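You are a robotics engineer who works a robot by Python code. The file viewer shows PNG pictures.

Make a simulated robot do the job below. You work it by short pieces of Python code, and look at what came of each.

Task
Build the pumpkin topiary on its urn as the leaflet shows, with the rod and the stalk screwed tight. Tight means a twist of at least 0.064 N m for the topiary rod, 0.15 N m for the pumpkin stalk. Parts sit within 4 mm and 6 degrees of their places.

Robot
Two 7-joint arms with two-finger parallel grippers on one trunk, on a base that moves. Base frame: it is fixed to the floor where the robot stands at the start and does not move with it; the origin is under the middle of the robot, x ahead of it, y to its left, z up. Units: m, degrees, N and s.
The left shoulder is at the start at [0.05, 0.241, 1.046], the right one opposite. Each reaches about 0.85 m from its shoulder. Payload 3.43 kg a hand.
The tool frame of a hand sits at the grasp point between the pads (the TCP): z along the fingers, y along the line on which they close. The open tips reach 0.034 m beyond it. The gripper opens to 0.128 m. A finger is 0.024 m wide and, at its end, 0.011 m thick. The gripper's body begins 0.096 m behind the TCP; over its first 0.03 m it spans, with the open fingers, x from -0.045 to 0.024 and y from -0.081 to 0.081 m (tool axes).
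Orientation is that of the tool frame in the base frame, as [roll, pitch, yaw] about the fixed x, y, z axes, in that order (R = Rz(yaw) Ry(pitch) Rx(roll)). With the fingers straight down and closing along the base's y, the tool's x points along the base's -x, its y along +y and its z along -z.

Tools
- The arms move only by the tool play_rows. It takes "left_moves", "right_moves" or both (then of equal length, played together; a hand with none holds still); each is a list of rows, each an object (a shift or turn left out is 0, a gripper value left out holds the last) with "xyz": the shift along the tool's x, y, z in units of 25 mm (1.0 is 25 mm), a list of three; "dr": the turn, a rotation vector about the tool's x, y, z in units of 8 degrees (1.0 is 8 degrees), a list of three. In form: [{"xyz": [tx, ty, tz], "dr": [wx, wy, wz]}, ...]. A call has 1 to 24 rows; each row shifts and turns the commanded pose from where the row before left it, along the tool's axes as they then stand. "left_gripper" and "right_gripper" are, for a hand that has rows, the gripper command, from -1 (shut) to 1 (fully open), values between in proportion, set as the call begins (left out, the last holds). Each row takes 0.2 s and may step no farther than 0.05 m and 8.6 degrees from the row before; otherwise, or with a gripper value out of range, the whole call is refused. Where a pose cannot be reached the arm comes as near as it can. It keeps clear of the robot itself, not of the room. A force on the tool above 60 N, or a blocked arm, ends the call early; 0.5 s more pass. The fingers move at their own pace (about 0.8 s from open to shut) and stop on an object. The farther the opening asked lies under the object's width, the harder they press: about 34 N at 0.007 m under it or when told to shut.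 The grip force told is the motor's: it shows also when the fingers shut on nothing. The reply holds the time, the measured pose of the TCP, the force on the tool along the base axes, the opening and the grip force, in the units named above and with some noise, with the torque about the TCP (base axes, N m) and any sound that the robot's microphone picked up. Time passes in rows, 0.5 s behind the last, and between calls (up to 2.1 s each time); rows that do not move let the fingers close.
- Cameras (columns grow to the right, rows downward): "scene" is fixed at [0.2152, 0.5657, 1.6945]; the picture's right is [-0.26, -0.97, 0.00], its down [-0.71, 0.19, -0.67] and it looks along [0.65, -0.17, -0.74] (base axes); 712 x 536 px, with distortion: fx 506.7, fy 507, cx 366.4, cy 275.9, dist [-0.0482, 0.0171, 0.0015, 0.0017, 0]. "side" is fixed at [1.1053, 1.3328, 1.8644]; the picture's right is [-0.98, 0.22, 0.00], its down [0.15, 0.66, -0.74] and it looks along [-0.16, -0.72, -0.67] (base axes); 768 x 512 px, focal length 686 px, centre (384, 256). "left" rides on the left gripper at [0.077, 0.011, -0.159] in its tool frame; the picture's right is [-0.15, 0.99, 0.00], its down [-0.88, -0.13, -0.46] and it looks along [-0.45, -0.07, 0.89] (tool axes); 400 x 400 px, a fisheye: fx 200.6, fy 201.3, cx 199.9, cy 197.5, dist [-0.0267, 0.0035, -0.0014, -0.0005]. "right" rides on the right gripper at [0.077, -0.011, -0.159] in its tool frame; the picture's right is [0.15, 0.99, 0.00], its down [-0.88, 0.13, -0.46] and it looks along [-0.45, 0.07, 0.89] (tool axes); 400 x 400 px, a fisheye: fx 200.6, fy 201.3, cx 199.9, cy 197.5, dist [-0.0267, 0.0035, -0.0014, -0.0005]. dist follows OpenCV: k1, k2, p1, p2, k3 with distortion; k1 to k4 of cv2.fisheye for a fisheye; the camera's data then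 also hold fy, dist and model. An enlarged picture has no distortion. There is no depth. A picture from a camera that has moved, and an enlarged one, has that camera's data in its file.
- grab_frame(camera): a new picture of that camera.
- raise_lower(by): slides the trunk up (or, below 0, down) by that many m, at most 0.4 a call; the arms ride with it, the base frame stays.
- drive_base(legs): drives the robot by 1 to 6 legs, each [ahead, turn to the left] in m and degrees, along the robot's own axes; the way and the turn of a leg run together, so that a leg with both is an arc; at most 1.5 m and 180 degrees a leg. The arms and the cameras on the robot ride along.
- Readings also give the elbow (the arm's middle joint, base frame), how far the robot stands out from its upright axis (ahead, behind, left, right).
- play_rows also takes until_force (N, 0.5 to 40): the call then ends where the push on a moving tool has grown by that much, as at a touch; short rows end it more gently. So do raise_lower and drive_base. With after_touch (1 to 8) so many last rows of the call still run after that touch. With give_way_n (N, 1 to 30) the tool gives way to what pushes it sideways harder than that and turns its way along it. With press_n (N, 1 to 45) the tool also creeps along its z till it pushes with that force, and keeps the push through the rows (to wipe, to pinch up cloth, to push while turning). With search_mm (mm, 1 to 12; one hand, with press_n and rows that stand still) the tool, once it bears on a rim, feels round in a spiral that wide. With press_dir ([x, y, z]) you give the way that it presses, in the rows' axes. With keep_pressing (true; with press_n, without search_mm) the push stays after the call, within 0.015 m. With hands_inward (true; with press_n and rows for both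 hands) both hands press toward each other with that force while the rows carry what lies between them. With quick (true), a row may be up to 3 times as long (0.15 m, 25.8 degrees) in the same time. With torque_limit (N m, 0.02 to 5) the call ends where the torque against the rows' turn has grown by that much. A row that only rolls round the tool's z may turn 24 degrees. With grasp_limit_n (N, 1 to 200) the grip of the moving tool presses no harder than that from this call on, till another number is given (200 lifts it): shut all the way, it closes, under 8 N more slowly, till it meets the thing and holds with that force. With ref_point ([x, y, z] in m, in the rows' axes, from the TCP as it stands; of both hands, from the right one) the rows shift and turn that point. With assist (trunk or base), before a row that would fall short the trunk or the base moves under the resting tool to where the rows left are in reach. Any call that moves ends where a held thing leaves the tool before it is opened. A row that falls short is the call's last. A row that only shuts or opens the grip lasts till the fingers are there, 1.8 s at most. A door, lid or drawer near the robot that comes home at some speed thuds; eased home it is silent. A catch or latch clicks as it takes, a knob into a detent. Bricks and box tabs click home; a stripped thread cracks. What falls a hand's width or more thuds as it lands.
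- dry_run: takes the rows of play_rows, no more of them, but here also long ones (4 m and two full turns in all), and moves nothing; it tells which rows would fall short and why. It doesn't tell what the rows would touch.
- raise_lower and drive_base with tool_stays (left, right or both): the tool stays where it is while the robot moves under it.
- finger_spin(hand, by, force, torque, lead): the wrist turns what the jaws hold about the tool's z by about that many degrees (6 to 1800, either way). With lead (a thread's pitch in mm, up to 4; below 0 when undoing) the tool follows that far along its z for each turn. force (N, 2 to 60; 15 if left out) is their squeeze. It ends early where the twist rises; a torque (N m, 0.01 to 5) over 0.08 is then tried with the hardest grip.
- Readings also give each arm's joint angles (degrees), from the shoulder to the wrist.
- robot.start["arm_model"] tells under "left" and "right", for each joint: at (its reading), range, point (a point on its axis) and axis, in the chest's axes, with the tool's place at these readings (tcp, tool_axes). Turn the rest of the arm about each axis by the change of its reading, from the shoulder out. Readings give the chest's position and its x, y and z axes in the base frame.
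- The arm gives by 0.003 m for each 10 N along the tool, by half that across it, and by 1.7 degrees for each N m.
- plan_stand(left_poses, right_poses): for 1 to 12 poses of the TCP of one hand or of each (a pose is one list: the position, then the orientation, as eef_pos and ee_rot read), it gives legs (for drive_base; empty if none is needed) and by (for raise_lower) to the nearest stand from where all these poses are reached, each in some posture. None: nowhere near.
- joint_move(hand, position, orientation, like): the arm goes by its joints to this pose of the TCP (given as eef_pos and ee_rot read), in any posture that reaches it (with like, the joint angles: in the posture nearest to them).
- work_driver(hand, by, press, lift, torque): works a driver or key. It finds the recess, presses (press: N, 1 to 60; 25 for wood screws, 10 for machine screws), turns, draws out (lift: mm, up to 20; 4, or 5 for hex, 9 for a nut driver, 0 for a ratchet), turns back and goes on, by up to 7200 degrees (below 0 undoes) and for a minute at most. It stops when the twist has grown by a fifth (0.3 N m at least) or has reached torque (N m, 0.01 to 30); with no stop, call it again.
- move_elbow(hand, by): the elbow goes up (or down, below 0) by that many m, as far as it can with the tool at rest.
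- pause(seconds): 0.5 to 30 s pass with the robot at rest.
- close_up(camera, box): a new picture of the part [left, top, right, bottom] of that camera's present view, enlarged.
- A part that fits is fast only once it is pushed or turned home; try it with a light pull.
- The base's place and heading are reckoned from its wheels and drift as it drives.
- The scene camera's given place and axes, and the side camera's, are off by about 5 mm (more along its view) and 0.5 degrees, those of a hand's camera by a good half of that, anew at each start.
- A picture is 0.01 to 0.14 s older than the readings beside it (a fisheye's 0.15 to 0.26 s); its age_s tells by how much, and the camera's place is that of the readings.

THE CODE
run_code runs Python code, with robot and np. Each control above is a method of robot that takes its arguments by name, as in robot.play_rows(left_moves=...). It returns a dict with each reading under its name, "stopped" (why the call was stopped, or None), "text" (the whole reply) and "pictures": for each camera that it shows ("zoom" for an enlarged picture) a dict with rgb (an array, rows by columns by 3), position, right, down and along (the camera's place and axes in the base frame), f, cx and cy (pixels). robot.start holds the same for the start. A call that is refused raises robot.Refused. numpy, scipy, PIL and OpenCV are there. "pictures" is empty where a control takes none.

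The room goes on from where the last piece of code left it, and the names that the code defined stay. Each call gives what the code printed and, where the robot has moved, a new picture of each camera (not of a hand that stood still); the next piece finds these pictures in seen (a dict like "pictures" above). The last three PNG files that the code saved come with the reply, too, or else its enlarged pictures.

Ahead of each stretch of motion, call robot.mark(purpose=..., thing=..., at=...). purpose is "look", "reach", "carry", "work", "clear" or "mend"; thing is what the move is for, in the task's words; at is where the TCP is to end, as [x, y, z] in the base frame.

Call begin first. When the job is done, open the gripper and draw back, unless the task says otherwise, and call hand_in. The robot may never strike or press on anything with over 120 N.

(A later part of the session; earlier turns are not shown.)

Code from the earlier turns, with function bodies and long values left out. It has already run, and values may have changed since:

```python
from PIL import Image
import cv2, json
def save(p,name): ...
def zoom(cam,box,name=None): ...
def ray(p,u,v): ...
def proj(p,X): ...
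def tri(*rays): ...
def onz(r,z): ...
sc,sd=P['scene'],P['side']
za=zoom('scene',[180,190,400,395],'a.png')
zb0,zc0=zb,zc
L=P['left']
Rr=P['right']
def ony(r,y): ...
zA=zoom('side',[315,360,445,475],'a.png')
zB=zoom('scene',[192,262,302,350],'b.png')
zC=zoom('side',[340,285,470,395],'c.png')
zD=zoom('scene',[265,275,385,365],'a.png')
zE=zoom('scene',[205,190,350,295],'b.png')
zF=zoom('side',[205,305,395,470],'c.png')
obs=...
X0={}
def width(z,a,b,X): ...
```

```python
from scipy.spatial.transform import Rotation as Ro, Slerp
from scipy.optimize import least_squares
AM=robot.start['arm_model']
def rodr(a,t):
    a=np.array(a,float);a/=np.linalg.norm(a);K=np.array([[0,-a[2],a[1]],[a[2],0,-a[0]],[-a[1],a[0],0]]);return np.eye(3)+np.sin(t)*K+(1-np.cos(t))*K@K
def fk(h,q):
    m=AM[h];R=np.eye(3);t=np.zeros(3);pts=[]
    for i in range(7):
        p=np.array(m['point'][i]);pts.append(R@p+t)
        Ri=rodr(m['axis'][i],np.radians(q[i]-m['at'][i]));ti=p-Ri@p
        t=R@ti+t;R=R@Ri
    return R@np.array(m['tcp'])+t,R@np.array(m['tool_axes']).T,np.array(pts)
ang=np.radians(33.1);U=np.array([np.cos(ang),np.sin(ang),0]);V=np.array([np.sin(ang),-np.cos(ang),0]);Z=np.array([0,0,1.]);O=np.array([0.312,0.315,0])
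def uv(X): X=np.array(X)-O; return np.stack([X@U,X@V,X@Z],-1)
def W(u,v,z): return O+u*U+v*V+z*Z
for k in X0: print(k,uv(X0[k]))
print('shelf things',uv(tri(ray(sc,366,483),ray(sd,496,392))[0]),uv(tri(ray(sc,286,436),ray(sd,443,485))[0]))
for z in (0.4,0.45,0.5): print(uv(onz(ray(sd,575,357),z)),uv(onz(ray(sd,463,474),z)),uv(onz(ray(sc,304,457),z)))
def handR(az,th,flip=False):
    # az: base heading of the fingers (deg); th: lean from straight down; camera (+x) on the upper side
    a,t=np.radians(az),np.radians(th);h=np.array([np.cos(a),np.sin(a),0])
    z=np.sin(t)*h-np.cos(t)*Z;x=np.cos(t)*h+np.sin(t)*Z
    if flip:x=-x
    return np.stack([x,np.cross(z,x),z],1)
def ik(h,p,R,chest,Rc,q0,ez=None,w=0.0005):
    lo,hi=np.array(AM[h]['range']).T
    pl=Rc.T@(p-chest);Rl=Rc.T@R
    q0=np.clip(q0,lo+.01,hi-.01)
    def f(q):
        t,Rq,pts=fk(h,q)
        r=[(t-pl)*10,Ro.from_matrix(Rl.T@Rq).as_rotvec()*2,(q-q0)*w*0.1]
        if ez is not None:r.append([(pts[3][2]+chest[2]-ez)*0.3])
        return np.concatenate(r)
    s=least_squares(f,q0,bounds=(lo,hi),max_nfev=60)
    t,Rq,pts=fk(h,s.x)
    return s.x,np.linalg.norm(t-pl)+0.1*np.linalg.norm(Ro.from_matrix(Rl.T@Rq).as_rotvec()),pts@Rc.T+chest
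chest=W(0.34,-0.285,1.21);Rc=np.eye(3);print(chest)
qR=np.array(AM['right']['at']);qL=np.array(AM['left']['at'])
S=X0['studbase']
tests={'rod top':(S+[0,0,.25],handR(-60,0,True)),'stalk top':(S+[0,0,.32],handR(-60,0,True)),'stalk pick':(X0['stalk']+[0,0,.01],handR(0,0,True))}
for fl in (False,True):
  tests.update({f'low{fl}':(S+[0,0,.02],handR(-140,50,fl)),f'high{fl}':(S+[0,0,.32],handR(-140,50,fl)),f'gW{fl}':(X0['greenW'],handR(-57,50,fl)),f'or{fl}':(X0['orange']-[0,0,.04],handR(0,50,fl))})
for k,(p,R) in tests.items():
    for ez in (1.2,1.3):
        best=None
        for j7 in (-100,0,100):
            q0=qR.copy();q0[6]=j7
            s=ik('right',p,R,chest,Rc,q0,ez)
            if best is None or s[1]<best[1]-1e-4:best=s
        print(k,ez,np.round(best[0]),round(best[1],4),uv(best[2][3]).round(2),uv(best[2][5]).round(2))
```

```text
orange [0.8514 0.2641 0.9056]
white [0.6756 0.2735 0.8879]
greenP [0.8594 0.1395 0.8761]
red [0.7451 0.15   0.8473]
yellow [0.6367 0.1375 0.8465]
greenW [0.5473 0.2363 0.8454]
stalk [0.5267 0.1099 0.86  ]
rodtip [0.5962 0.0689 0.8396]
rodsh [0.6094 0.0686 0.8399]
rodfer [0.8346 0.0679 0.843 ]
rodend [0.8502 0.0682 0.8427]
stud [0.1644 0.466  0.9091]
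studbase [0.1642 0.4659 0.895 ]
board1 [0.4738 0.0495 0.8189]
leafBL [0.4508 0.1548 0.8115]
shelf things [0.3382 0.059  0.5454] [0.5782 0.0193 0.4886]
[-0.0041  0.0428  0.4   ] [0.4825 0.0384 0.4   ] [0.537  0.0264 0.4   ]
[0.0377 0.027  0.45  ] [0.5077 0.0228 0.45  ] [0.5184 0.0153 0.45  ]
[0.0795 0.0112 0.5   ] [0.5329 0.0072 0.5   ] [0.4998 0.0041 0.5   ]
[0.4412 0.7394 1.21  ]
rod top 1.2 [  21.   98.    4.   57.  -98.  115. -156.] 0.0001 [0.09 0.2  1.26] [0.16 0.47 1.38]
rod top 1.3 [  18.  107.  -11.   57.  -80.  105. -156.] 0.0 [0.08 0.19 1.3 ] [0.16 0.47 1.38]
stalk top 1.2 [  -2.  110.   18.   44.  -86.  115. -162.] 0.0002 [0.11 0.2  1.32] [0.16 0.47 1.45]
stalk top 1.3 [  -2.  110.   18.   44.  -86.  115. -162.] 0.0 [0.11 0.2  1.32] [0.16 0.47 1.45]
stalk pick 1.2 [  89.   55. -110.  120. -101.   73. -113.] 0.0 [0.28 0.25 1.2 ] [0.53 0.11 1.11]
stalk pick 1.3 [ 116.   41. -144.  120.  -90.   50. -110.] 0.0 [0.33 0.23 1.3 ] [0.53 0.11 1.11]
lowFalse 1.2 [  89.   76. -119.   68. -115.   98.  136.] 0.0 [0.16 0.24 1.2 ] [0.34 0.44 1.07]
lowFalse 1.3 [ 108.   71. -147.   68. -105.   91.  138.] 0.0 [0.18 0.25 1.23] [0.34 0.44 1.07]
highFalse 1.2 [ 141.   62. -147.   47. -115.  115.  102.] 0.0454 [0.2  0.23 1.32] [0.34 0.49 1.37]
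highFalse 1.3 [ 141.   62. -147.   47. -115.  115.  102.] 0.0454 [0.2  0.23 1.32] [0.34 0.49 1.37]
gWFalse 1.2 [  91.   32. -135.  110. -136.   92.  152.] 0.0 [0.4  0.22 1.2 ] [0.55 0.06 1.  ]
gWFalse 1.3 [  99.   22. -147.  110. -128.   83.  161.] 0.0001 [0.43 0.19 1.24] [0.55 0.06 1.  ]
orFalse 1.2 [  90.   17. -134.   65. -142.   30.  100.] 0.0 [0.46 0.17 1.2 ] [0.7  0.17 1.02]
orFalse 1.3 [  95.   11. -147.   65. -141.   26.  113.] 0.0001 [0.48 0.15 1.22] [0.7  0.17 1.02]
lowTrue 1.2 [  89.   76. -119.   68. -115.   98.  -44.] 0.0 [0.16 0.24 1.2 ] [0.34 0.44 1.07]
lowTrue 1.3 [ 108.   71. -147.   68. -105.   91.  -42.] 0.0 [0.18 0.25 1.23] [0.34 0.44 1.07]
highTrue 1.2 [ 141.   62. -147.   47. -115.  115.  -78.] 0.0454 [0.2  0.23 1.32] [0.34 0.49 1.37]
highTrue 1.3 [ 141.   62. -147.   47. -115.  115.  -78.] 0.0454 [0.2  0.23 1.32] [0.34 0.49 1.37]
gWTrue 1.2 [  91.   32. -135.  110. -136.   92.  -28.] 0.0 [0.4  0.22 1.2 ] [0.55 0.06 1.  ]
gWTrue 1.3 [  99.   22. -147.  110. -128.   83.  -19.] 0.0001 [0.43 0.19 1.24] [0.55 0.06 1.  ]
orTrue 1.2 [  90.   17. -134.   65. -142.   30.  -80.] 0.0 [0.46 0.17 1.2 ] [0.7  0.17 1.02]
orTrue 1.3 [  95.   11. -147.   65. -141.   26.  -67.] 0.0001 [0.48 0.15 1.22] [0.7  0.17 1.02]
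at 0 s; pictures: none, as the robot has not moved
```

```python
def boxpts(lo,hi,n=4):
    g=np.meshgrid(*[np.linspace(a,b,n) for a,b in zip(lo,hi)]);return np.stack([x.ravel() for x in g],1)
HP=np.vstack([boxpts([-.045,-.083,-.165],[.03,.083,-.096],5),boxpts([.055,-.035,-.19],[.105,.02,-.145],3),boxpts([-.012,-.078,-.096],[.012,.078,.034],4)])
def leafdist(Q):  # Q in bench coordinates
    a=np.array([.150,.812]);b=np.array([.303,1.073]);d=b-a
    t=np.clip(((Q[:,1:]-a)@d)/(d@d),0,1);e=np.linalg.norm(Q[:,1:]-(a+t[:,None]*d),axis=1)
    du=np.maximum(0,np.maximum(.027-Q[:,0],Q[:,0]-.450));return np.hypot(e,du)
def envdist(Q):
    return np.minimum(np.minimum(leafdist(Q),np.hypot(Q[:,0]-.529,Q[:,1]-.553)-.012),.70-Q[:,1])
def clear(p,R,pts):
    t=np.linspace(0,1,14)[:,None]
    a=envdist(uv(HP@R.T+p)).min()
    w=envdist(uv(pts[5]+t*R[:,2]*.07)).min()-.048
    f=envdist(uv(pts[3]+t*(pts[5]-pts[3]))).min()-.05
    u=envdist(uv(pts[1]+t*(pts[3]-pts[1]))).min()-.062
    return np.array([a,w,f,u])
def margin(h,q):
    lo,hi=np.array(AM[h]['range']).T;return np.minimum(q-lo,hi-q)[:6].min()
def Rz(d): return rodr(Z,np.radians(d))
def stand(su,sv,phi,z):
    Rc=Rz(33.1-phi);return W(su,sv,z)-Rc@np.array([.05,-.241,0]),Rc
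def scan(p,R,chest,Rc,ezs=(1.18,1.22,1.26,1.30,1.34,1.38),h='right'):
    out=[]
    for ez in ezs:
        q0=np.array([110,45,-110,80,-90,80,0.])
        best=None
        for j7 in (-90,90):
            q0[6]=j7;s=ik(h,p,R,chest,Rc,q0,ez)
            if best is None or s[1]<best[1]-1e-4:best=s
        if best[1]<5e-4: out.append((best[0].round().astype(int).tolist(),uv(best[2][3]).round(2).tolist(),(clear(p,R,best[2])*1000).round().astype(int).tolist()))
    return out
import time;t0=time.time()
for su,phi in ((.20,50),(.28,50)):
    chest,Rc=stand(su,-.06,phi,1.22);print('=====',su,phi,uv(chest))
    for k,(p,R) in {'low':(S+[0,0,.008]-.02*handR(-112,37,True)[:,2],handR(-112,37,True)),'high':(S+[0,0,.31]-.02*handR(-112,37,True)[:,2],handR(-112,37,True)),'stalk':(S+[0,0,.30],handR(-40,0,True))}.items():
        for o in scan(p,R,chest,Rc): print(k,o)
print(time.time()-t0)
```

```text
===== 0.2 50 [ 0.3525 -0.2532  1.22  ]
low ([70, 71, -85, 90, -130, 93, -63], [0.05, 0.21, 1.18], [35, 34, 12, 81])
low ([94, 70, -116, 90, -122, 86, -58], [0.06, 0.22, 1.22], [35, 34, 21, 108])
low ([112, 64, -141, 90, -113, 78, -54], [0.08, 0.22, 1.26], [35, 34, 27, 140])
low ([115, 62, -147, 90, -111, 75, -53], [0.09, 0.23, 1.27], [35, 34, 29, 150])
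low ([115, 62, -147, 90, -111, 75, -53], [0.09, 0.23, 1.27], [35, 34, 29, 150])
low ([115, 62, -147, 90, -111, 75, -53], [0.09, 0.23, 1.27], [35, 34, 29, 150])
high ([136, 64, -119, 82, -111, 115, -83], [0.06, 0.2, 1.32], [150, 236, 220, 208])
high ([136, 64, -119, 82, -111, 115, -83], [0.06, 0.2, 1.32], [150, 236, 220, 208])
high ([136, 64, -119, 82, -111, 115, -83], [0.06, 0.2, 1.32], [150, 236, 220, 208])
high ([136, 64, -119, 82, -111, 115, -83], [0.06, 0.2, 1.32], [150, 236, 220, 208])
high ([143, 62, -129, 82, -106, 111, -82], [0.06, 0.19, 1.34], [150, 236, 234, 226])
high ([153, 56, -147, 82, -97, 104, -80], [0.07, 0.18, 1.37], [150, 236, 234, 259])
===== 0.28 50 [ 0.4325 -0.2532  1.22  ]
low ([48, 82, -63, 92, -132, 87, -69], [0.08, 0.18, 1.18], [35, 34, 9, 107])
low ([99, 81, -121, 92, -125, 81, -65], [0.09, 0.19, 1.22], [35, 34, 18, 126])
low ([120, 77, -147, 92, -121, 77, -62], [0.1, 0.19, 1.24], [35, 34, 22, 143])
low ([120, 77, -147, 92, -121, 77, -62], [0.1, 0.19, 1.24], [35, 34, 22, 143])
low ([120, 77, -147, 92, -121, 77, -62], [0.1, 0.19, 1.24], [35, 34, 22, 143])
low ([120, 77, -147, 92, -121, 77, -62], [0.1, 0.19, 1.24], [35, 34, 22, 143])
high ([146, 75, -124, 85, -118, 115, -93], [0.1, 0.18, 1.3], [150, 236, 205, 193])
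high ([146, 74, -124, 85, -118, 115, -93], [0.1, 0.18, 1.3], [150, 236, 205, 193])
high ([146, 74, -124, 85, -118, 115, -93], [0.1, 0.18, 1.3], [150, 236, 205, 193])
high ([148, 74, -127, 85, -117, 114, -93], [0.1, 0.18, 1.3], [150, 236, 209, 197])
high ([162, 69, -147, 85, -110, 108, -90], [0.09, 0.16, 1.33], [150, 236, 234, 228])
high ([162, 69, -147, 85, -110, 108, -90], [0.09, 0.16, 1.33], [150, 236, 234, 228])
1.9367098808288574
at 0 s; pictures: none, as the robot has not moved
```

```python
robot.mark(purpose='reach',thing='topiary rod',at=[0.405,0.172,1.194])
r=robot.raise_lower(by=0.17);print(r['text']);last=r
```

```text
clock: 2.6
left_eef_pos: [0.4059, 0.1716, 1.1933]
left_ee_rot: [180.0, 0.0, -179.9]
left_ft_force: [0.3, -0.5, 0.7]
left_ft_torque: [0.02, 0.01, -0.02]
left_opening: 0.128
left_grip_force: 0.1
left_joint angles: [111.1, 38.9, -76.9, 100.5, -67.5, 111.9, -112.0]
left_elbow: [0.2865, 0.4195, 1.3077]
right_eef_pos: [0.3319, -0.1716, 1.2167]
right_ee_rot: [179.9, 0.0, -180.0]
right_ft_force: [0.3, 0.9, -0.8]
right_ft_torque: [-0.01, -0.02, 0.0]
right_opening: 0.1282
right_grip_force: 0.0
right_joint angles: [112.6, 41.5, -68.5, 111.8, -57.9, 115.2, -99.0]
right_elbow: [0.2741, -0.4341, 1.3148]
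trunk travel left (down, up): [-0.387, 0.014]
robot x, y, heading: [-0.0003, 0.0018, -0.0]
stands out: [0.45, 0.28, 0.487, 0.5]
chest position: [-0.0001, 0.0007, 1.2147]
chest axes: [[1.0, 0.0, -0.0001], [0.0, 1.0, 0.0], [0.0001, 0.0, 1.0]]
at 3 s; pictures: scene, right, left, side
```

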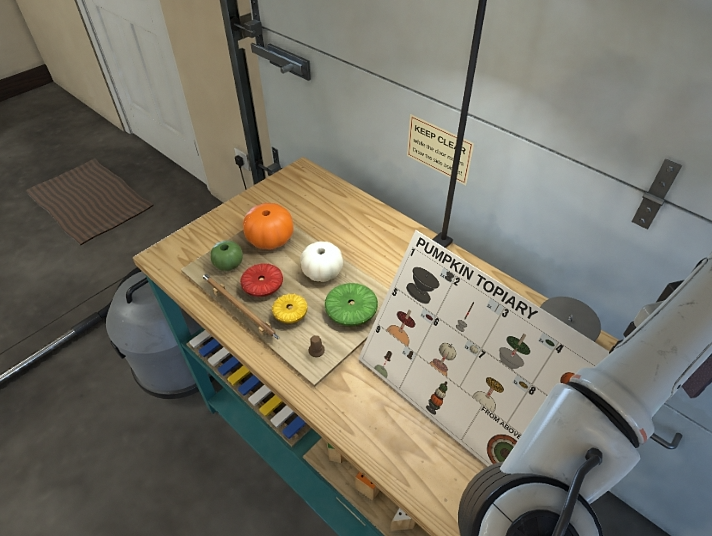

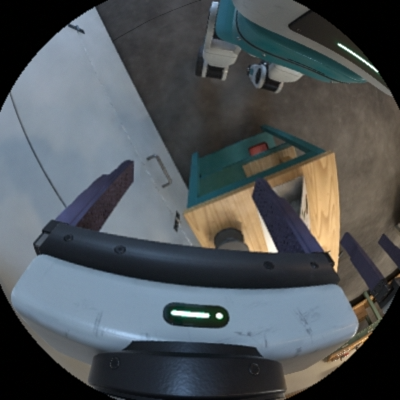

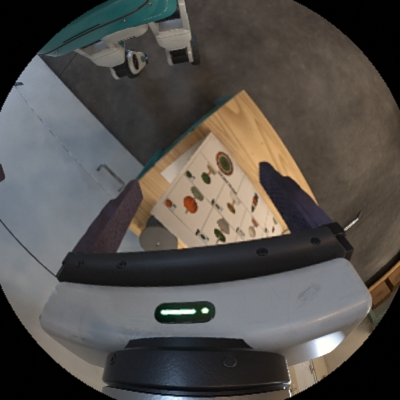

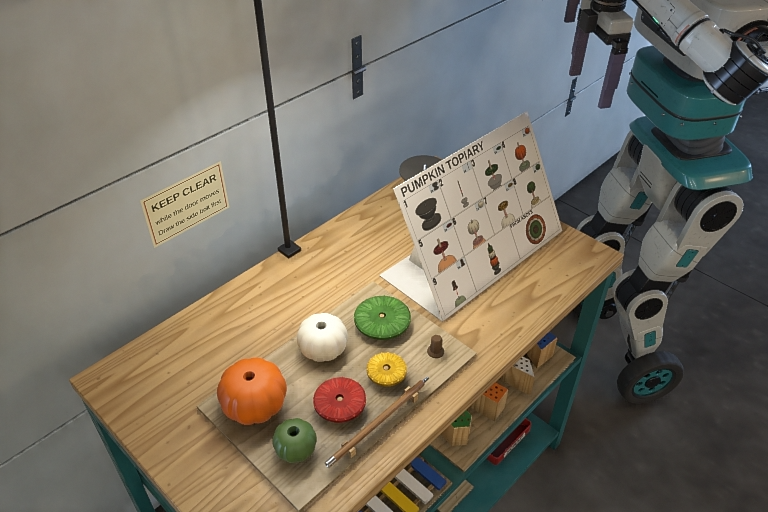

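```python
P1=dict(seen)
z1=zoom('left',[70,0,230,110]);z2=zoom('right',[180,0,340,110])
Image.fromarray(cv2.resize(np.hstack([z1['rgb'],z2['rgb']]),None,fx=2,fy=2,interpolation=cv2.INTER_CUBIC)).save('a.png')
z3=zoom('side',[540,0,768,410],'b.png')
z4=zoom('left',[120,200,200,280]);z5=zoom('right',[190,195,270,275])
Image.fromarray(cv2.resize(np.hstack([z4['rgb'],z5['rgb']]),None,fx=2,fy=2,interpolation=cv2.INTER_CUBIC)).save('c.png')
print({k:v for k,v in z4.items() if k!='rgb'})
```

```text
{'position': array([0.3291, 0.183 , 1.3523]), 'right': array([ 0.1442,  0.9895, -0.0006]), 'down': array([ 0.8809, -0.1281,  0.4556]), 'along': array([ 0.4508, -0.0663, -0.8902]), 'f': 880.9, 'cx': 399.3, 'cy': -11.0, 'age_s': 0.257}
at 3 s; pictures: a.png, b.png, c.png
```

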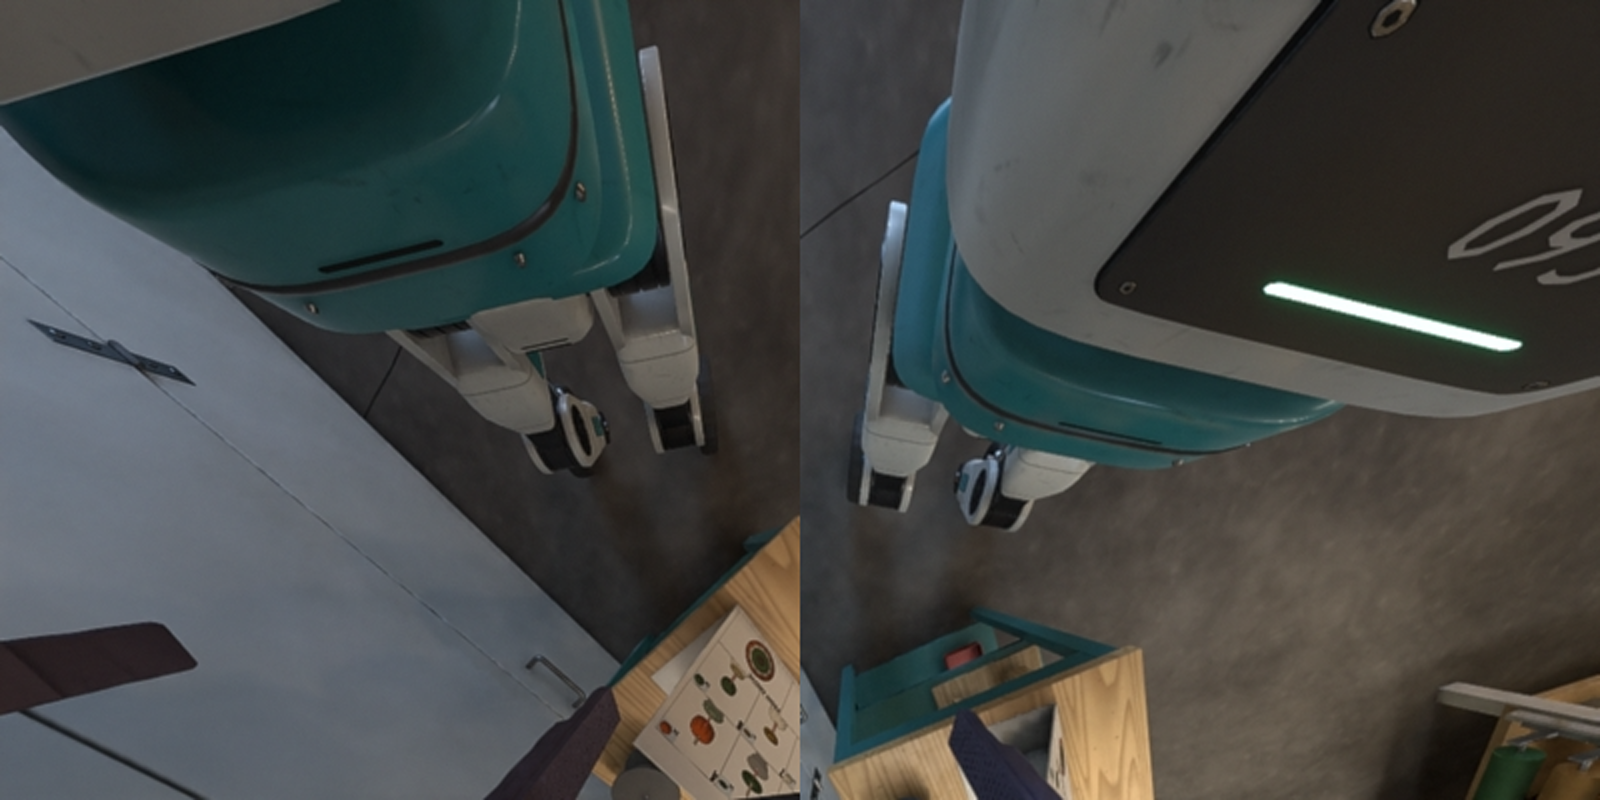

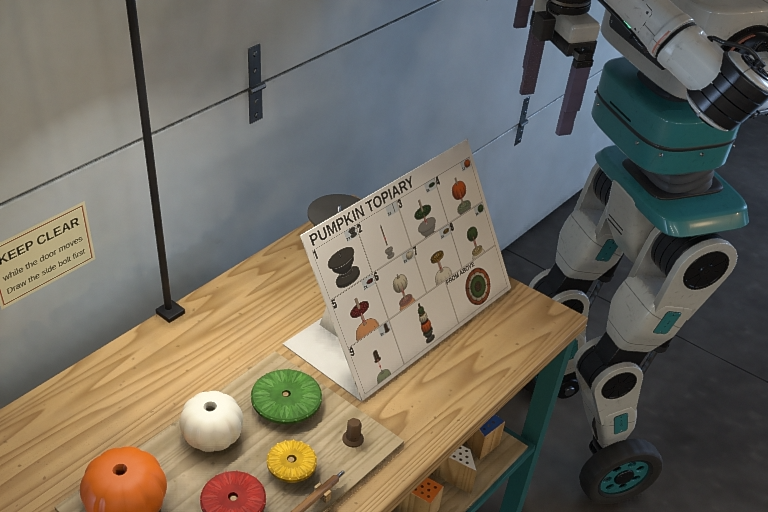

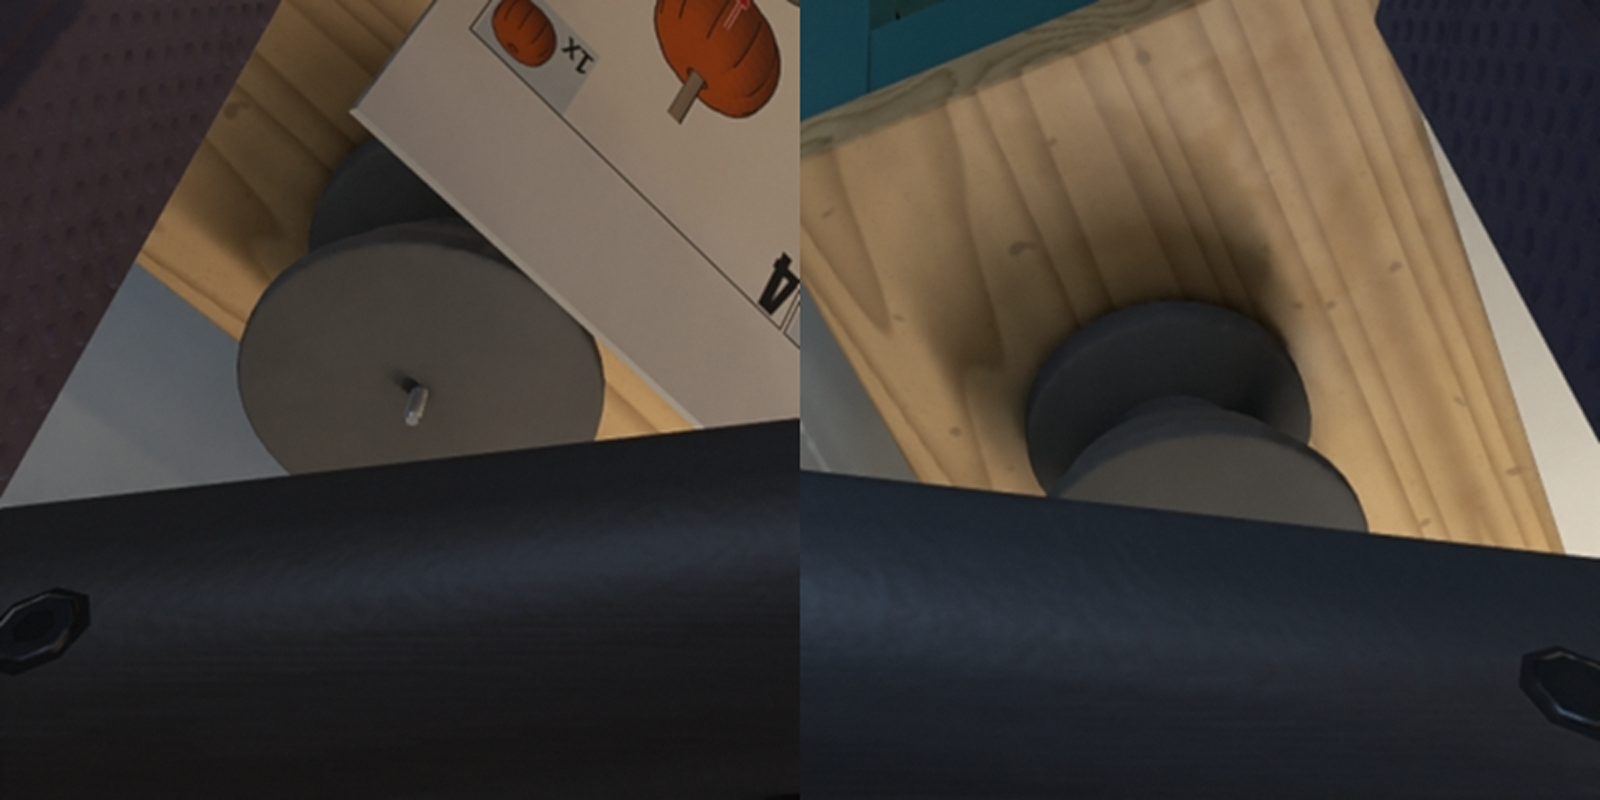

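```python
def t2(a,b): return tri(ray(z1,a[0]/2,a[1]/2),ray(z2,(b[0]-800)/2,b[1]/2))
print('L knee',t2((678,452),(1003,529)));print('R knee',t2((560,473),(886,511)))
print('screw',t2((520,260),(1179,463)),t2((312,308),(999,427)))
print('slot',t2((322,268),(1060,424)),t2((440,244),(1161,443)))
print('thigh',t2((660,405),(1030,497)))
print('wheel',onz(ray(z3,623,478),0.1))
for z in (0.84,0.87,0.9): print('hip',onz(ray(z3,672,240),z),onz(ray(z1,648/2,265/2),z),onz(ray(z2,100/2,380/2),z))
print(tri(ray(z3,668,240),ray(z1,645/2,268/2)))
for z in (0.2,0.5,0.8): print('cart',onz(ray(z2,640/2,695/2),z),uv(onz(ray(z2,640/2,695/2),z)))
print('stud L',tri(ray(z4,413/2,419/2),ray(zb0,330,254),ray(zc0,339,209)))
print('leaf TR',uv(tri(ray(z4,350/2,111/2),ray(z3,467,138))[0]))
z6=zoom('right',[300,60,400,260],'a.png');z7=zoom('left',[280,30,400,260],'b.png')
```

```text
L knee (array([0.1401, 0.1273, 0.4819]), [0.0047768251106058085, 0.004776825110605835])
R knee (array([ 0.1405, -0.132 ,  0.4729]), [0.001278095729545173, 0.0012780957295451423])
screw (array([0.1392, 0.0753, 1.0093]), [0.00017626802694848347, 0.00017626802694849545]) (array([ 0.1381, -0.0815,  1.007 ]), [0.00033259036914881044, 0.00033259036914863897])
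slot (array([ 0.1376, -0.0434,  1.0327]), [0.0006047131818619255, 0.0006047131818619843]) (array([0.1387, 0.0368, 1.0342]), [0.0006505247121573644, 0.0006505247121573474])
thigh (array([0.0998, 0.1173, 0.6034]), [0.0035048327540120614, 0.0035048327540120956])
wheel [-0.0207  0.2119  0.1   ]
hip [0.0644 0.1724 0.84  ] [0.0671 0.1496 0.84  ] [ 0.0626 -0.1599  0.84  ]
hip [0.0948 0.2064 0.87  ] [0.0825 0.1515 0.87  ] [ 0.0734 -0.1612  0.87  ]
hip [0.1253 0.2404 0.9   ] [0.0978 0.1535 0.9   ] [ 0.0842 -0.1625  0.9   ]
(array([0.0539, 0.1457, 0.8178]), [0.0033957553020620445, 0.003395755302061978])
cart [0.3543 1.9358 0.2   ] [ 0.9205 -1.3346  0.2   ]
cart [0.3292 1.3953 0.5   ] [ 0.6043 -0.8956  0.5   ]
cart [0.3041 0.8548 0.8   ] [ 0.2881 -0.4565  0.8   ]
stud L (array([0.7036, 0.0049, 0.902 ]), [0.005681515537397036, 0.008404187185957744, 0.004078849593014335])
leaf TR [0.017  0.2999 1.0667]
at 3 s; pictures: a.png, b.png
```

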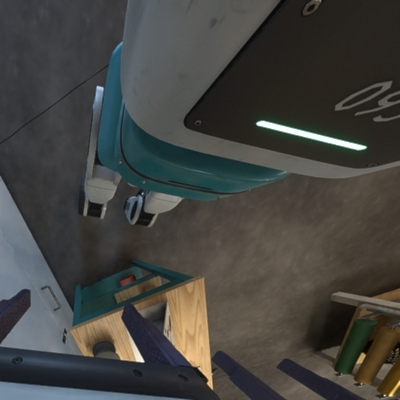

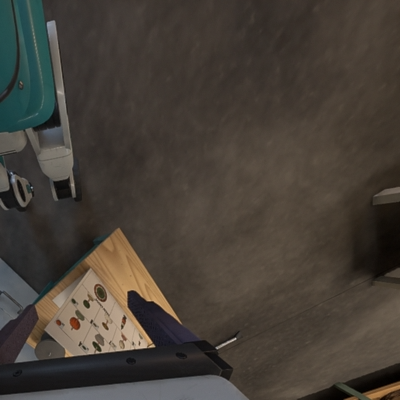

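```python
def leafdist(Q):
    a=np.array([.152,.810]);b=np.array([.305,1.071]);d=b-a
    t=np.clip(((Q[:,1:]-a)@d)/(d@d),0,1);e=np.linalg.norm(Q[:,1:]-(a+t[:,None]*d),axis=1)
    du=np.maximum(0,np.maximum(.018-Q[:,0],Q[:,0]-.448));return np.hypot(e,du)
def svfor(phi):
    s,c=np.sin(np.radians(phi)),np.cos(np.radians(phi));return -.02-(.14*s+.17*c)+(.05*s+.241*c)
t0=time.time()
for su,phi in ((.17,55),(.21,55),(.21,70)):
    chest,Rc=stand(su,svfor(phi),phi,1.215);print('=====',su,phi,svfor(phi),uv(chest))
    for az,th in ((-125,38),(-115,38),(-10,38),(10,38),(0,50),(15,50)):
        R=handR(az,th,True)
        for k,z in (('low',.008),('high',.31)):
            o=scan(S+[0,0,z]-.02*R[:,2],R,chest,Rc,ezs=(1.1,1.2,1.4))
            print(az,th,k,' | '.join(f"{a[:6]} ez{b[2]} c{min(c)}" for a,b,c in o))
print(time.time()-t0)
```

```text
===== 0.17 55 -0.052999757005084996 [ 0.3387 -0.2322  1.215 ]
-125 38 low [53, 52, -53, 80, -146, 111] ez1.1 c-18 | [87, 56, -107, 80, -118, 96] ez1.2 c31 | [110, 45, -147, 80, -96, 78] ez1.28 c47
-125 38 high [132, 48, -124, 72, -100, 115] ez1.35 c145 | [132, 48, -124, 72, -100, 115] ez1.35 c145 | [143, 40, -147, 72, -85, 104] ez1.4 c145
-115 38 low [49, 56, -51, 88, -147, 108] ez1.1 c-18 | [87, 60, -106, 88, -123, 93] ez1.2 c21 | [113, 49, -147, 88, -104, 75] ez1.28 c32
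-115 38 high [131, 54, -117, 80, -106, 115] ez1.34 c149 | [131, 54, -117, 80, -106, 115] ez1.34 c149 | [148, 44, -147, 80, -88, 101] ez1.4 c149
-10 38 low [136, 102, -147, 95, -87, 43] ez1.16 c-5 | [104, 97, -122, 95, -79, 35] ez1.2 c1 | [-36, 128, -29, 95, 59, 23] ez1.35 c13
-10 38 high [53, 64, 11, 87, -111, 115] ez1.15 c66 | [52, 82, -8, 87, -91, 96] ez1.2 c144 | [170, 87, -136, 87, -81, 87] ez1.24 c155
10 38 low [127, 91, -147, 80, -52, 47] ez1.2 c21 | [109, 91, -130, 80, -51, 46] ez1.21 c22 | [-50, 134, -30, 80, -126, -48] ez1.33 c46
10 38 high [64, 67, -2, 72, -100, 115] ez1.18 c84 | [69, 76, -19, 72, -88, 106] ez1.2 c120 | [170, 79, -147, 72, -60, 87] ez1.28 c146
0 50 low [-12, 103, -34, 87, -164, -27] ez1.27 c-6 | [-12, 103, -34, 87, -164, -27] ez1.27 c-6 | [-49, 129, -33, 87, -104, -50] ez1.33 c-2
0 50 high [170, 97, -131, 87, -77, 84] ez1.19 c151 | [144, 96, -109, 87, -73, 80] ez1.2 c151 | [15, 129, -31, 87, -8, 51] ez1.4 c151
15 50 low [-11, 68, 15, 72, -64, 64] ez1.1 c6 | [-42, 106, -9, 72, -164, -47] ez1.26 c26 | [-57, 126, -27, 72, -120, -61] ez1.3 c29
15 50 high [53, 62, 18, 71, -100, 115] ez1.15 c61 | [46, 84, -7, 71, -69, 93] ez1.2 c145 | [170, 88, -142, 71, -57, 85] ez1.24 c145
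===== 0.21 55 -0.052999757005084996 [ 0.3787 -0.2322  1.215 ]
-125 38 low [47, 57, -47, 83, -147, 110] ez1.1 c-17 | [87, 62, -106, 83, -120, 94] ez1.2 c29 | [112, 52, -147, 83, -101, 78] ez1.27 c47
-125 38 high [136, 54, -125, 75, -103, 115] ez1.35 c145 | [136, 54, -125, 75, -103, 115] ez1.35 c145 | [146, 47, -147, 75, -90, 105] ez1.39 c145
-115 38 low [41, 61, -43, 91, -148, 106] ez1.1 c-17 | [86, 67, -105, 91, -125, 91] ez1.2 c19 | [114, 57, -147, 91, -109, 76] ez1.27 c31
-115 38 high [135, 60, -118, 83, -109, 115] ez1.33 c149 | [135, 60, -118, 83, -109, 115] ez1.33 c149 | [151, 51, -147, 83, -94, 102] ez1.39 c149
-10 38 low [151, 115, -147, 91, -94, 58] ez1.1 c-15 | [99, 100, -118, 91, -72, 37] ez1.2 c0 | [-41, 133, -37, 91, 69, 35] ez1.36 c13
-10 38 high [170, 91, -131, 84, -84, 92] ez1.22 c155 | [161, 91, -122, 84, -83, 92] ez1.22 c155 | [15, 128, -25, 84, -30, 58] ez1.4 c155
10 38 low [-35, 115, -23, 75, -164, -42] ez1.31 c41 | [112, 93, -131, 75, -49, 51] ez1.2 c17 | [-49, 129, -33, 75, -130, -52] ez1.33 c46
10 38 high [64, 71, -3, 67, -98, 115] ez1.19 c99 | [67, 77, -13, 67, -90, 110] ez1.2 c118 | [170, 82, -142, 67, -64, 93] ez1.27 c146
0 50 low [147, 116, -146, 83, -70, 52] ez1.1 c-22 | [-4, 103, -44, 83, -164, -33] ez1.27 c-9 | [-47, 125, -36, 83, -110, -53] ez1.32 c-3
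0 50 high [170, 99, -126, 82, -78, 89] ez1.18 c151 | [133, 97, -97, 82, -72, 84] ez1.2 c151 | [16, 129, -37, 82, -4, 56] ez1.4 c151
15 50 low [-42, 104, -12, 66, -164, -54] ez1.25 c20 | [-41, 104, -12, 66, -164, -54] ez1.25 c20 | [-58, 122, -27, 66, -124, -65] ez1.28 c25
15 50 high [52, 67, 18, 65, -97, 115] ez1.16 c79 | [110, 90, -77, 65, -61, 92] ez1.23 c145 | [170, 89, -138, 65, -60, 92] ez1.23 c145
===== 0.21 70 -0.08028890569460928 [ 0.4194 -0.2097  1.215 ]
-125 38 low [60, 41, -60, 75, -149, 107] ez1.1 c-18 | [88, 44, -108, 75, -119, 91] ez1.2 c25 | [108, 31, -147, 75, -93, 72] ez1.28 c45
-125 38 high [119, 40, -104, 66, -110, 115] ez1.33 c145 | [119, 40, -104, 66, -110, 115] ez1.33 c145 | [136, 31, -140, 66, -84, 99] ez1.4 c145
-115 38 low [58, 46, -60, 83, -149, 103] ez1.1 c-17 | [88, 49, -107, 83, -124, 88] ez1.2 c16 | [110, 36, -147, 83, -101, 68] ez1.29 c30
-115 38 high [116, 45, -95, 75, -116, 115] ez1.31 c149 | [116, 45, -95, 75, -116, 115] ez1.31 c149 | [139, 36, -137, 75, -88, 95] ez1.4 c149
-10 38 low [18, 67, -14, 84, -93, 59] ez1.1 c-16 | [82, 80, -101, 84, -67, 38] ez1.2 c0 | [118, 74, -147, 84, -48, 29] ez1.24 c6
-10 38 high [69, 50, -2, 76, -116, 115] ez1.16 c92 | [77, 66, -30, 76, -95, 99] ez1.2 c146 | [158, 66, -147, 76, -53, 69] ez1.33 c155
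10 38 low [34, 63, -24, 67, -83, 73] ez1.1 c-15 | [85, 73, -105, 67, -45, 53] ez1.2 c16 | [111, 66, -147, 67, -19, 47] ez1.25 c27
10 38 high [81, 53, -17, 57, -105, 115] ez1.2 c118 | [81, 53, -17, 57, -105, 115] ez1.2 c118 | [147, 59, -147, 57, -33, 80] ez1.35 c146
0 50 low [14, 68, -15, 75, -68, 54] ez1.1 c-24 | [84, 79, -111, 75, -26, 38] ez1.2 c-17 | [110, 74, -147, 75, -5, 36] ez1.23 c-14
0 50 high [62, 46, 14, 74, -114, 114] ez1.13 c77 | [73, 74, -35, 74, -75, 86] ez1.2 c151 | [157, 74, -147, 74, -43, 67] ez1.3 c151
15 50 low [35, 63, -29, 56, -64, 72] ez1.1 c-12 | [87, 69, -120, 56, -13, 58] ez1.2 c5 | [101, 64, -147, 56, 6, 57] ez1.23 c10
15 50 high [74, 51, -1, 55, -104, 115] ez1.18 c100 | [79, 62, -28, 55, -81, 103] ez1.2 c136 | [144, 63, -147, 55, -22, 80] ez1.33 c145
8.690721273422241
at 3 s; pictures: none, as the robot has not moved
```

```python
def simlegs(legs,x=0,y=0,h=0):
    out=[]
    for s,t in legs:
        for i in range(50):
            h+=t/100;x+=s/50*np.cos(np.radians(h));y+=s/50*np.sin(np.radians(h));h+=t/100;out.append((x,y,h))
    return np.array(out)
legs=[[0.0,93.1],[0.464,0],[0.343*np.radians(125),-125]]
o=simlegs(legs);q=uv(np.c_[o[:,:2],0*o[:,0]]);print(o[-1],q[-1],np.hypot(q[:,0],q[:,1]).min())
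robot.mark(purpose='reach',thing='topiary rod',at=W(.74,.03,1.19).tolist())
r=robot.drive_base(legs=legs);print(r['text']);last=r
```

```text
[  0.4987   0.7731 -31.9   ] [ 0.4066 -0.2818  0.    ] 0.3285790266968124
clock: 18.6
left_eef_pos: [0.9258, 0.6762, 1.1935]
left_ee_rot: [179.9, 0.0, 147.2]
left_ft_force: [0.1, 0.8, 0.6]
left_ft_torque: [0.02, -0.02, -0.04]
left_opening: 0.128
left_grip_force: 0.0
left_joint angles: [111.1, 38.8, -76.8, 100.4, -67.6, 112.0, -111.9]
left_elbow: [0.9623, 0.9508, 1.309]
right_eef_pos: [0.6785, 0.4271, 1.2166]
right_ee_rot: [179.9, 0.0, 147.2]
right_ft_force: [0.4, -0.2, -0.1]
right_ft_torque: [0.02, -0.01, 0.02]
right_opening: 0.1282
right_grip_force: 0.0
right_joint angles: [112.5, 41.5, -68.4, 111.8, -57.9, 115.2, -98.9]
right_elbow: [0.4878, 0.239, 1.3163]
trunk travel left (down, up): [-0.386, 0.015]
robot x, y, heading: [0.4899, 0.7465, -33.0]
stands out: [0.45, 0.28, 0.487, 0.5]
chest position: [0.493, 0.7507, 1.2144]
chest axes: [[0.8396, -0.5432, 0.0], [0.5432, 0.8396, 0.0], [0.0, 0.0, 1.0]]
stops so far: 1
stopped in leg 3: the robot was blocked (the scanner: something stands in the base's way); the commanded pose is now the measured one
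at 19 s; pictures: scene, right, left, side
```

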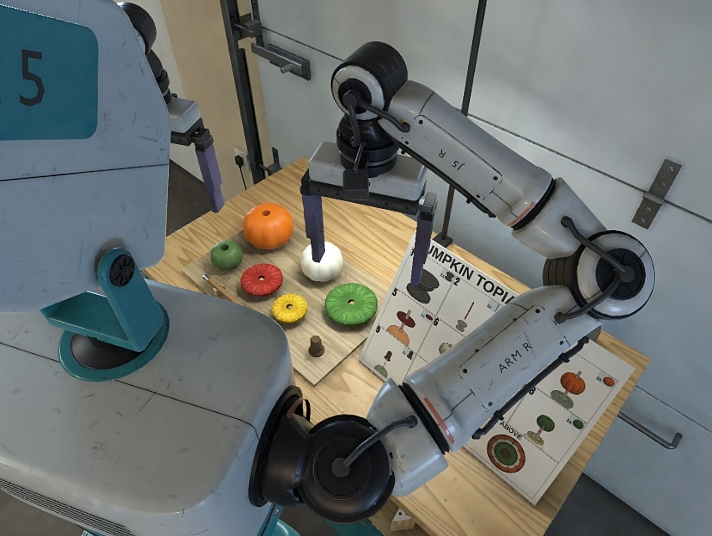

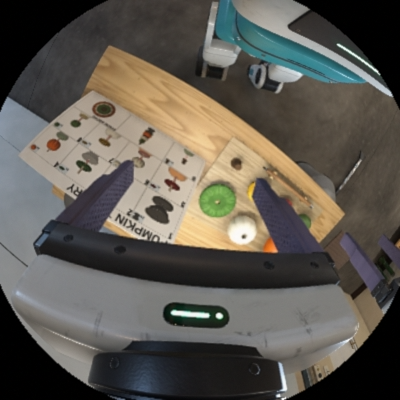

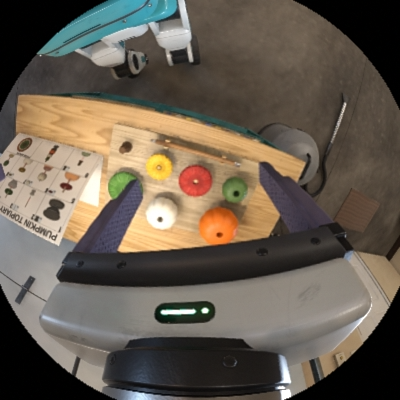

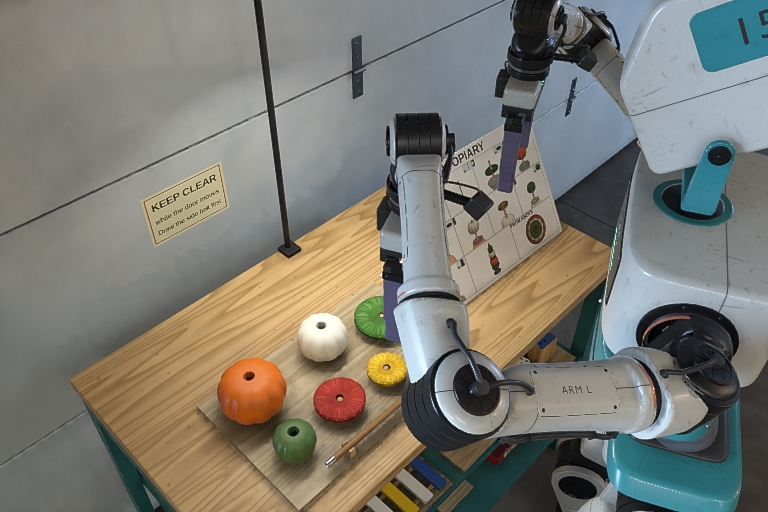

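```python
P2=dict(seen)
y1=zoom('left',[100,115,255,255]);y2=zoom('right',[185,135,325,255])
def up(z,f=2): return cv2.resize(z['rgb'],None,fx=f,fy=f,interpolation=cv2.INTER_CUBIC)
Image.fromarray(np.hstack([up(y1),up(y2)])).save('a.png')
y3=zoom('left',[40,20,220,160]);y4=zoom('right',[90,20,300,160])
Image.fromarray(np.hstack([up(y3),up(y4)])).save('b.png')
y5=zoom('side',[480,340,738,512],'c.png')
```

```text
at 19 s; pictures: a.png, b.png, c.png
```

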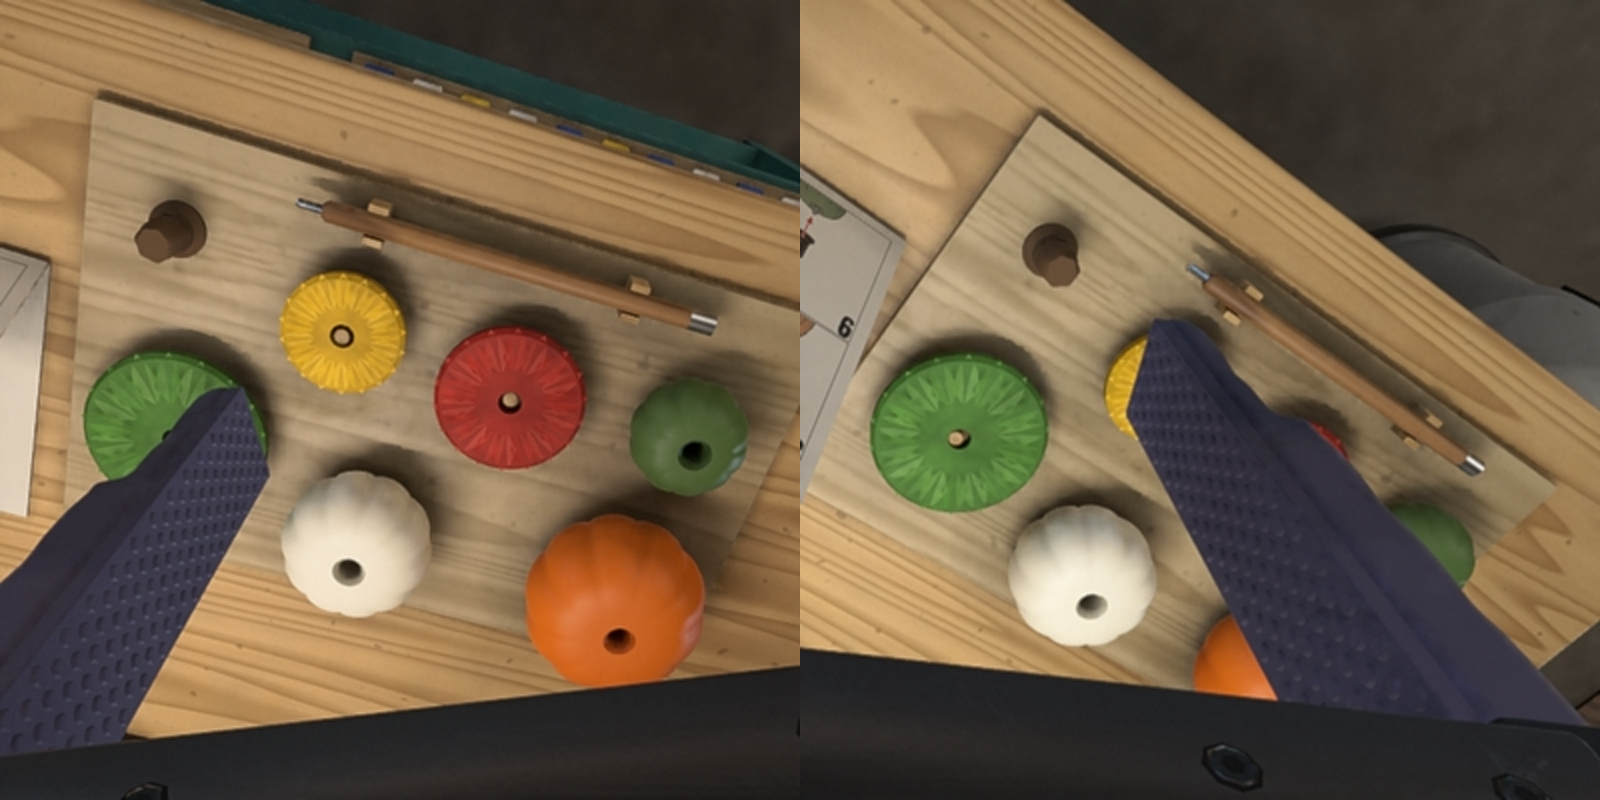

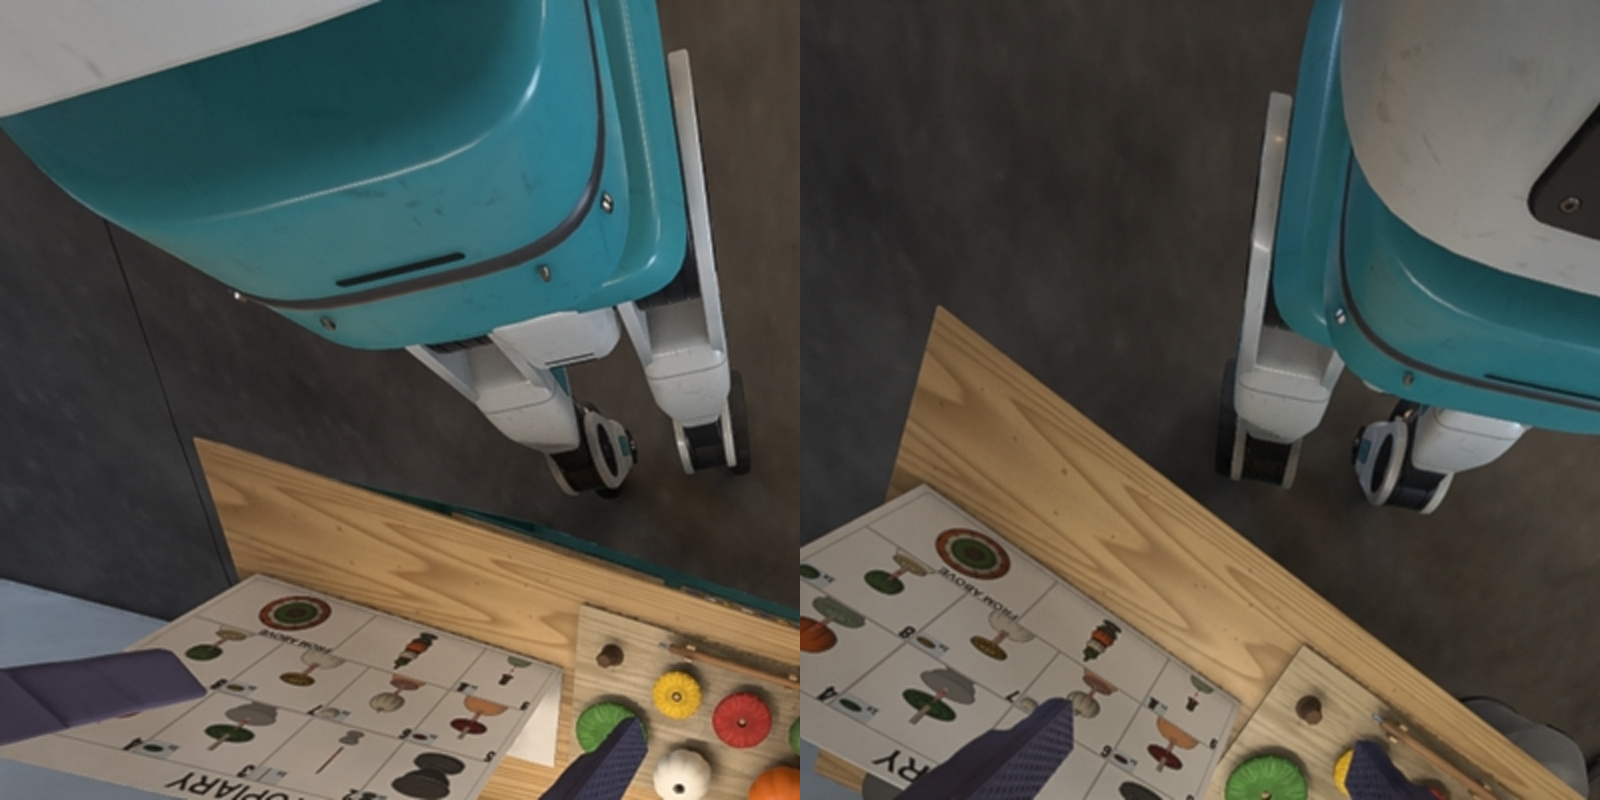

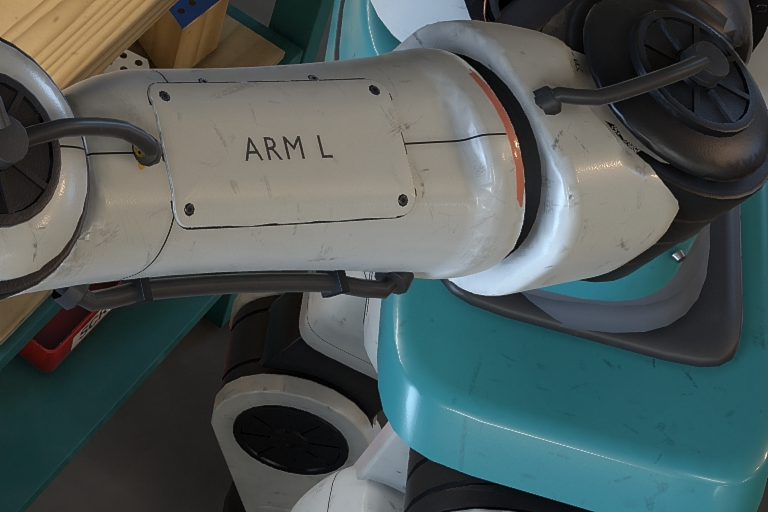

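```python
oL={'orange':(619,640),'white':(348,572),'greenP':(694,454),'red':(510,403),'yellow':(342,336),'stalk':(154,243),'rodtip':(298,203),'rodsh':(322,210),'rodfer':(691,321),'rodend':(716,327),'board1':(94,99),'leafBL':(50,262)}
oR={'white':(1092,606),'greenW':(959,439),'stalk':(1062,270),'rodtip':(1189,267),'rodfer':(1466,459),'rodend':(1480,470),'board1':(1041,115),'leafBL':(906,237)}
for k in oL:
    if k in oR:
        X,e=tri(ray(y1,oL[k][0]/2-.25,oL[k][1]/2-.25),ray(y2,(oR[k][0]-800)/2-.25,oR[k][1]/2-.25));print(k,uv(X),uv(X)-uv(X0[k]),np.round(e[0],4))
for k in oL: print('L',k,uv(onz(ray(y1,oL[k][0]/2-.25,oL[k][1]/2-.25),X0[k][2]-.004))-uv(X0[k]))
print('corner',uv(tri(ray(y3,193/2,438/2),ray(y4,140/2,306/2))[0]))
print('edge',uv(onz(ray(y4,(1450-800)/2,710/2),.808)),uv(onz(ray(y3,700/2,598/2),.808)))
Rc=np.array(last['chest axes']).T;chest=np.array(last['chest position']);print(uv(chest),'knee',uv(chest+Rc@[.14,-.175,0]),'sh',uv(chest+Rc@[.05,-.241,0]))
def rpy(R): return Ro.from_matrix(R).as_euler('xyz',degrees=True)
def pose6(p,R): return [float(x) for x in list(p)+list(rpy(R))]
R1=handR(-120,38,True)
ps=[pose6(S+[0,0,.25],handR(-40,0,True)),pose6(S+[0,0,.29],handR(-40,0,True)),pose6(S+[0,0,.008]-.02*R1[:,2],R1),pose6(X0['orange']-[0,0,.04],handR(0,40,True))]
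print(robot.plan_stand(right_poses=ps)['text'])
```

```text
white [0.6642 0.2997 0.87  ] [-0.0115  0.0262 -0.0179] 0.0006
stalk [0.5155 0.1304 0.8393] [-0.0112  0.0204 -0.0206] 0.0004
rodtip [0.5871 0.0911 0.8184] [-0.009   0.0222 -0.0212] 0.0005
rodfer [0.8306 0.0941 0.823 ] [-0.004   0.0262 -0.0199] 0.0015
rodend [0.8477 0.0948 0.8201] [-0.0024  0.0266 -0.0226] 0.001
board1 [0.4617 0.0692 0.7992] [-0.0121  0.0196 -0.0197] 0.001
leafBL [0.437 0.175 0.791] [-0.0138  0.0202 -0.0206] 0.0015
L orange [-0.0124  0.0186 -0.004 ]
L white [-0.0106  0.0172 -0.004 ]
L greenP [-0.0109  0.0205 -0.004 ]
L red [-0.0086  0.0196 -0.004 ]
L yellow [-0.0077  0.0178 -0.004 ]
L stalk [-0.0055  0.0152 -0.004 ]
L rodtip [-0.0057  0.0185 -0.004 ]
L rodsh [-0.0052  0.0188 -0.004 ]
L rodfer [-0.0078  0.0236 -0.004 ]
L rodend [-0.0076  0.0229 -0.004 ]
L board1 [-0.0055  0.0175 -0.004 ]
L leafBL [-0.0062  0.0153 -0.004 ]
corner [-0.0183  0.0054  0.7884]
edge [0.6736 0.0311 0.808 ] [0.6317 0.0135 0.808 ]
[ 0.3896 -0.2661  1.2144] knee [ 0.2866 -0.0671  1.2144] sh [ 0.1897 -0.1225  1.2144]
legs: None
by: None
at 19 s; pictures: scene, side
```

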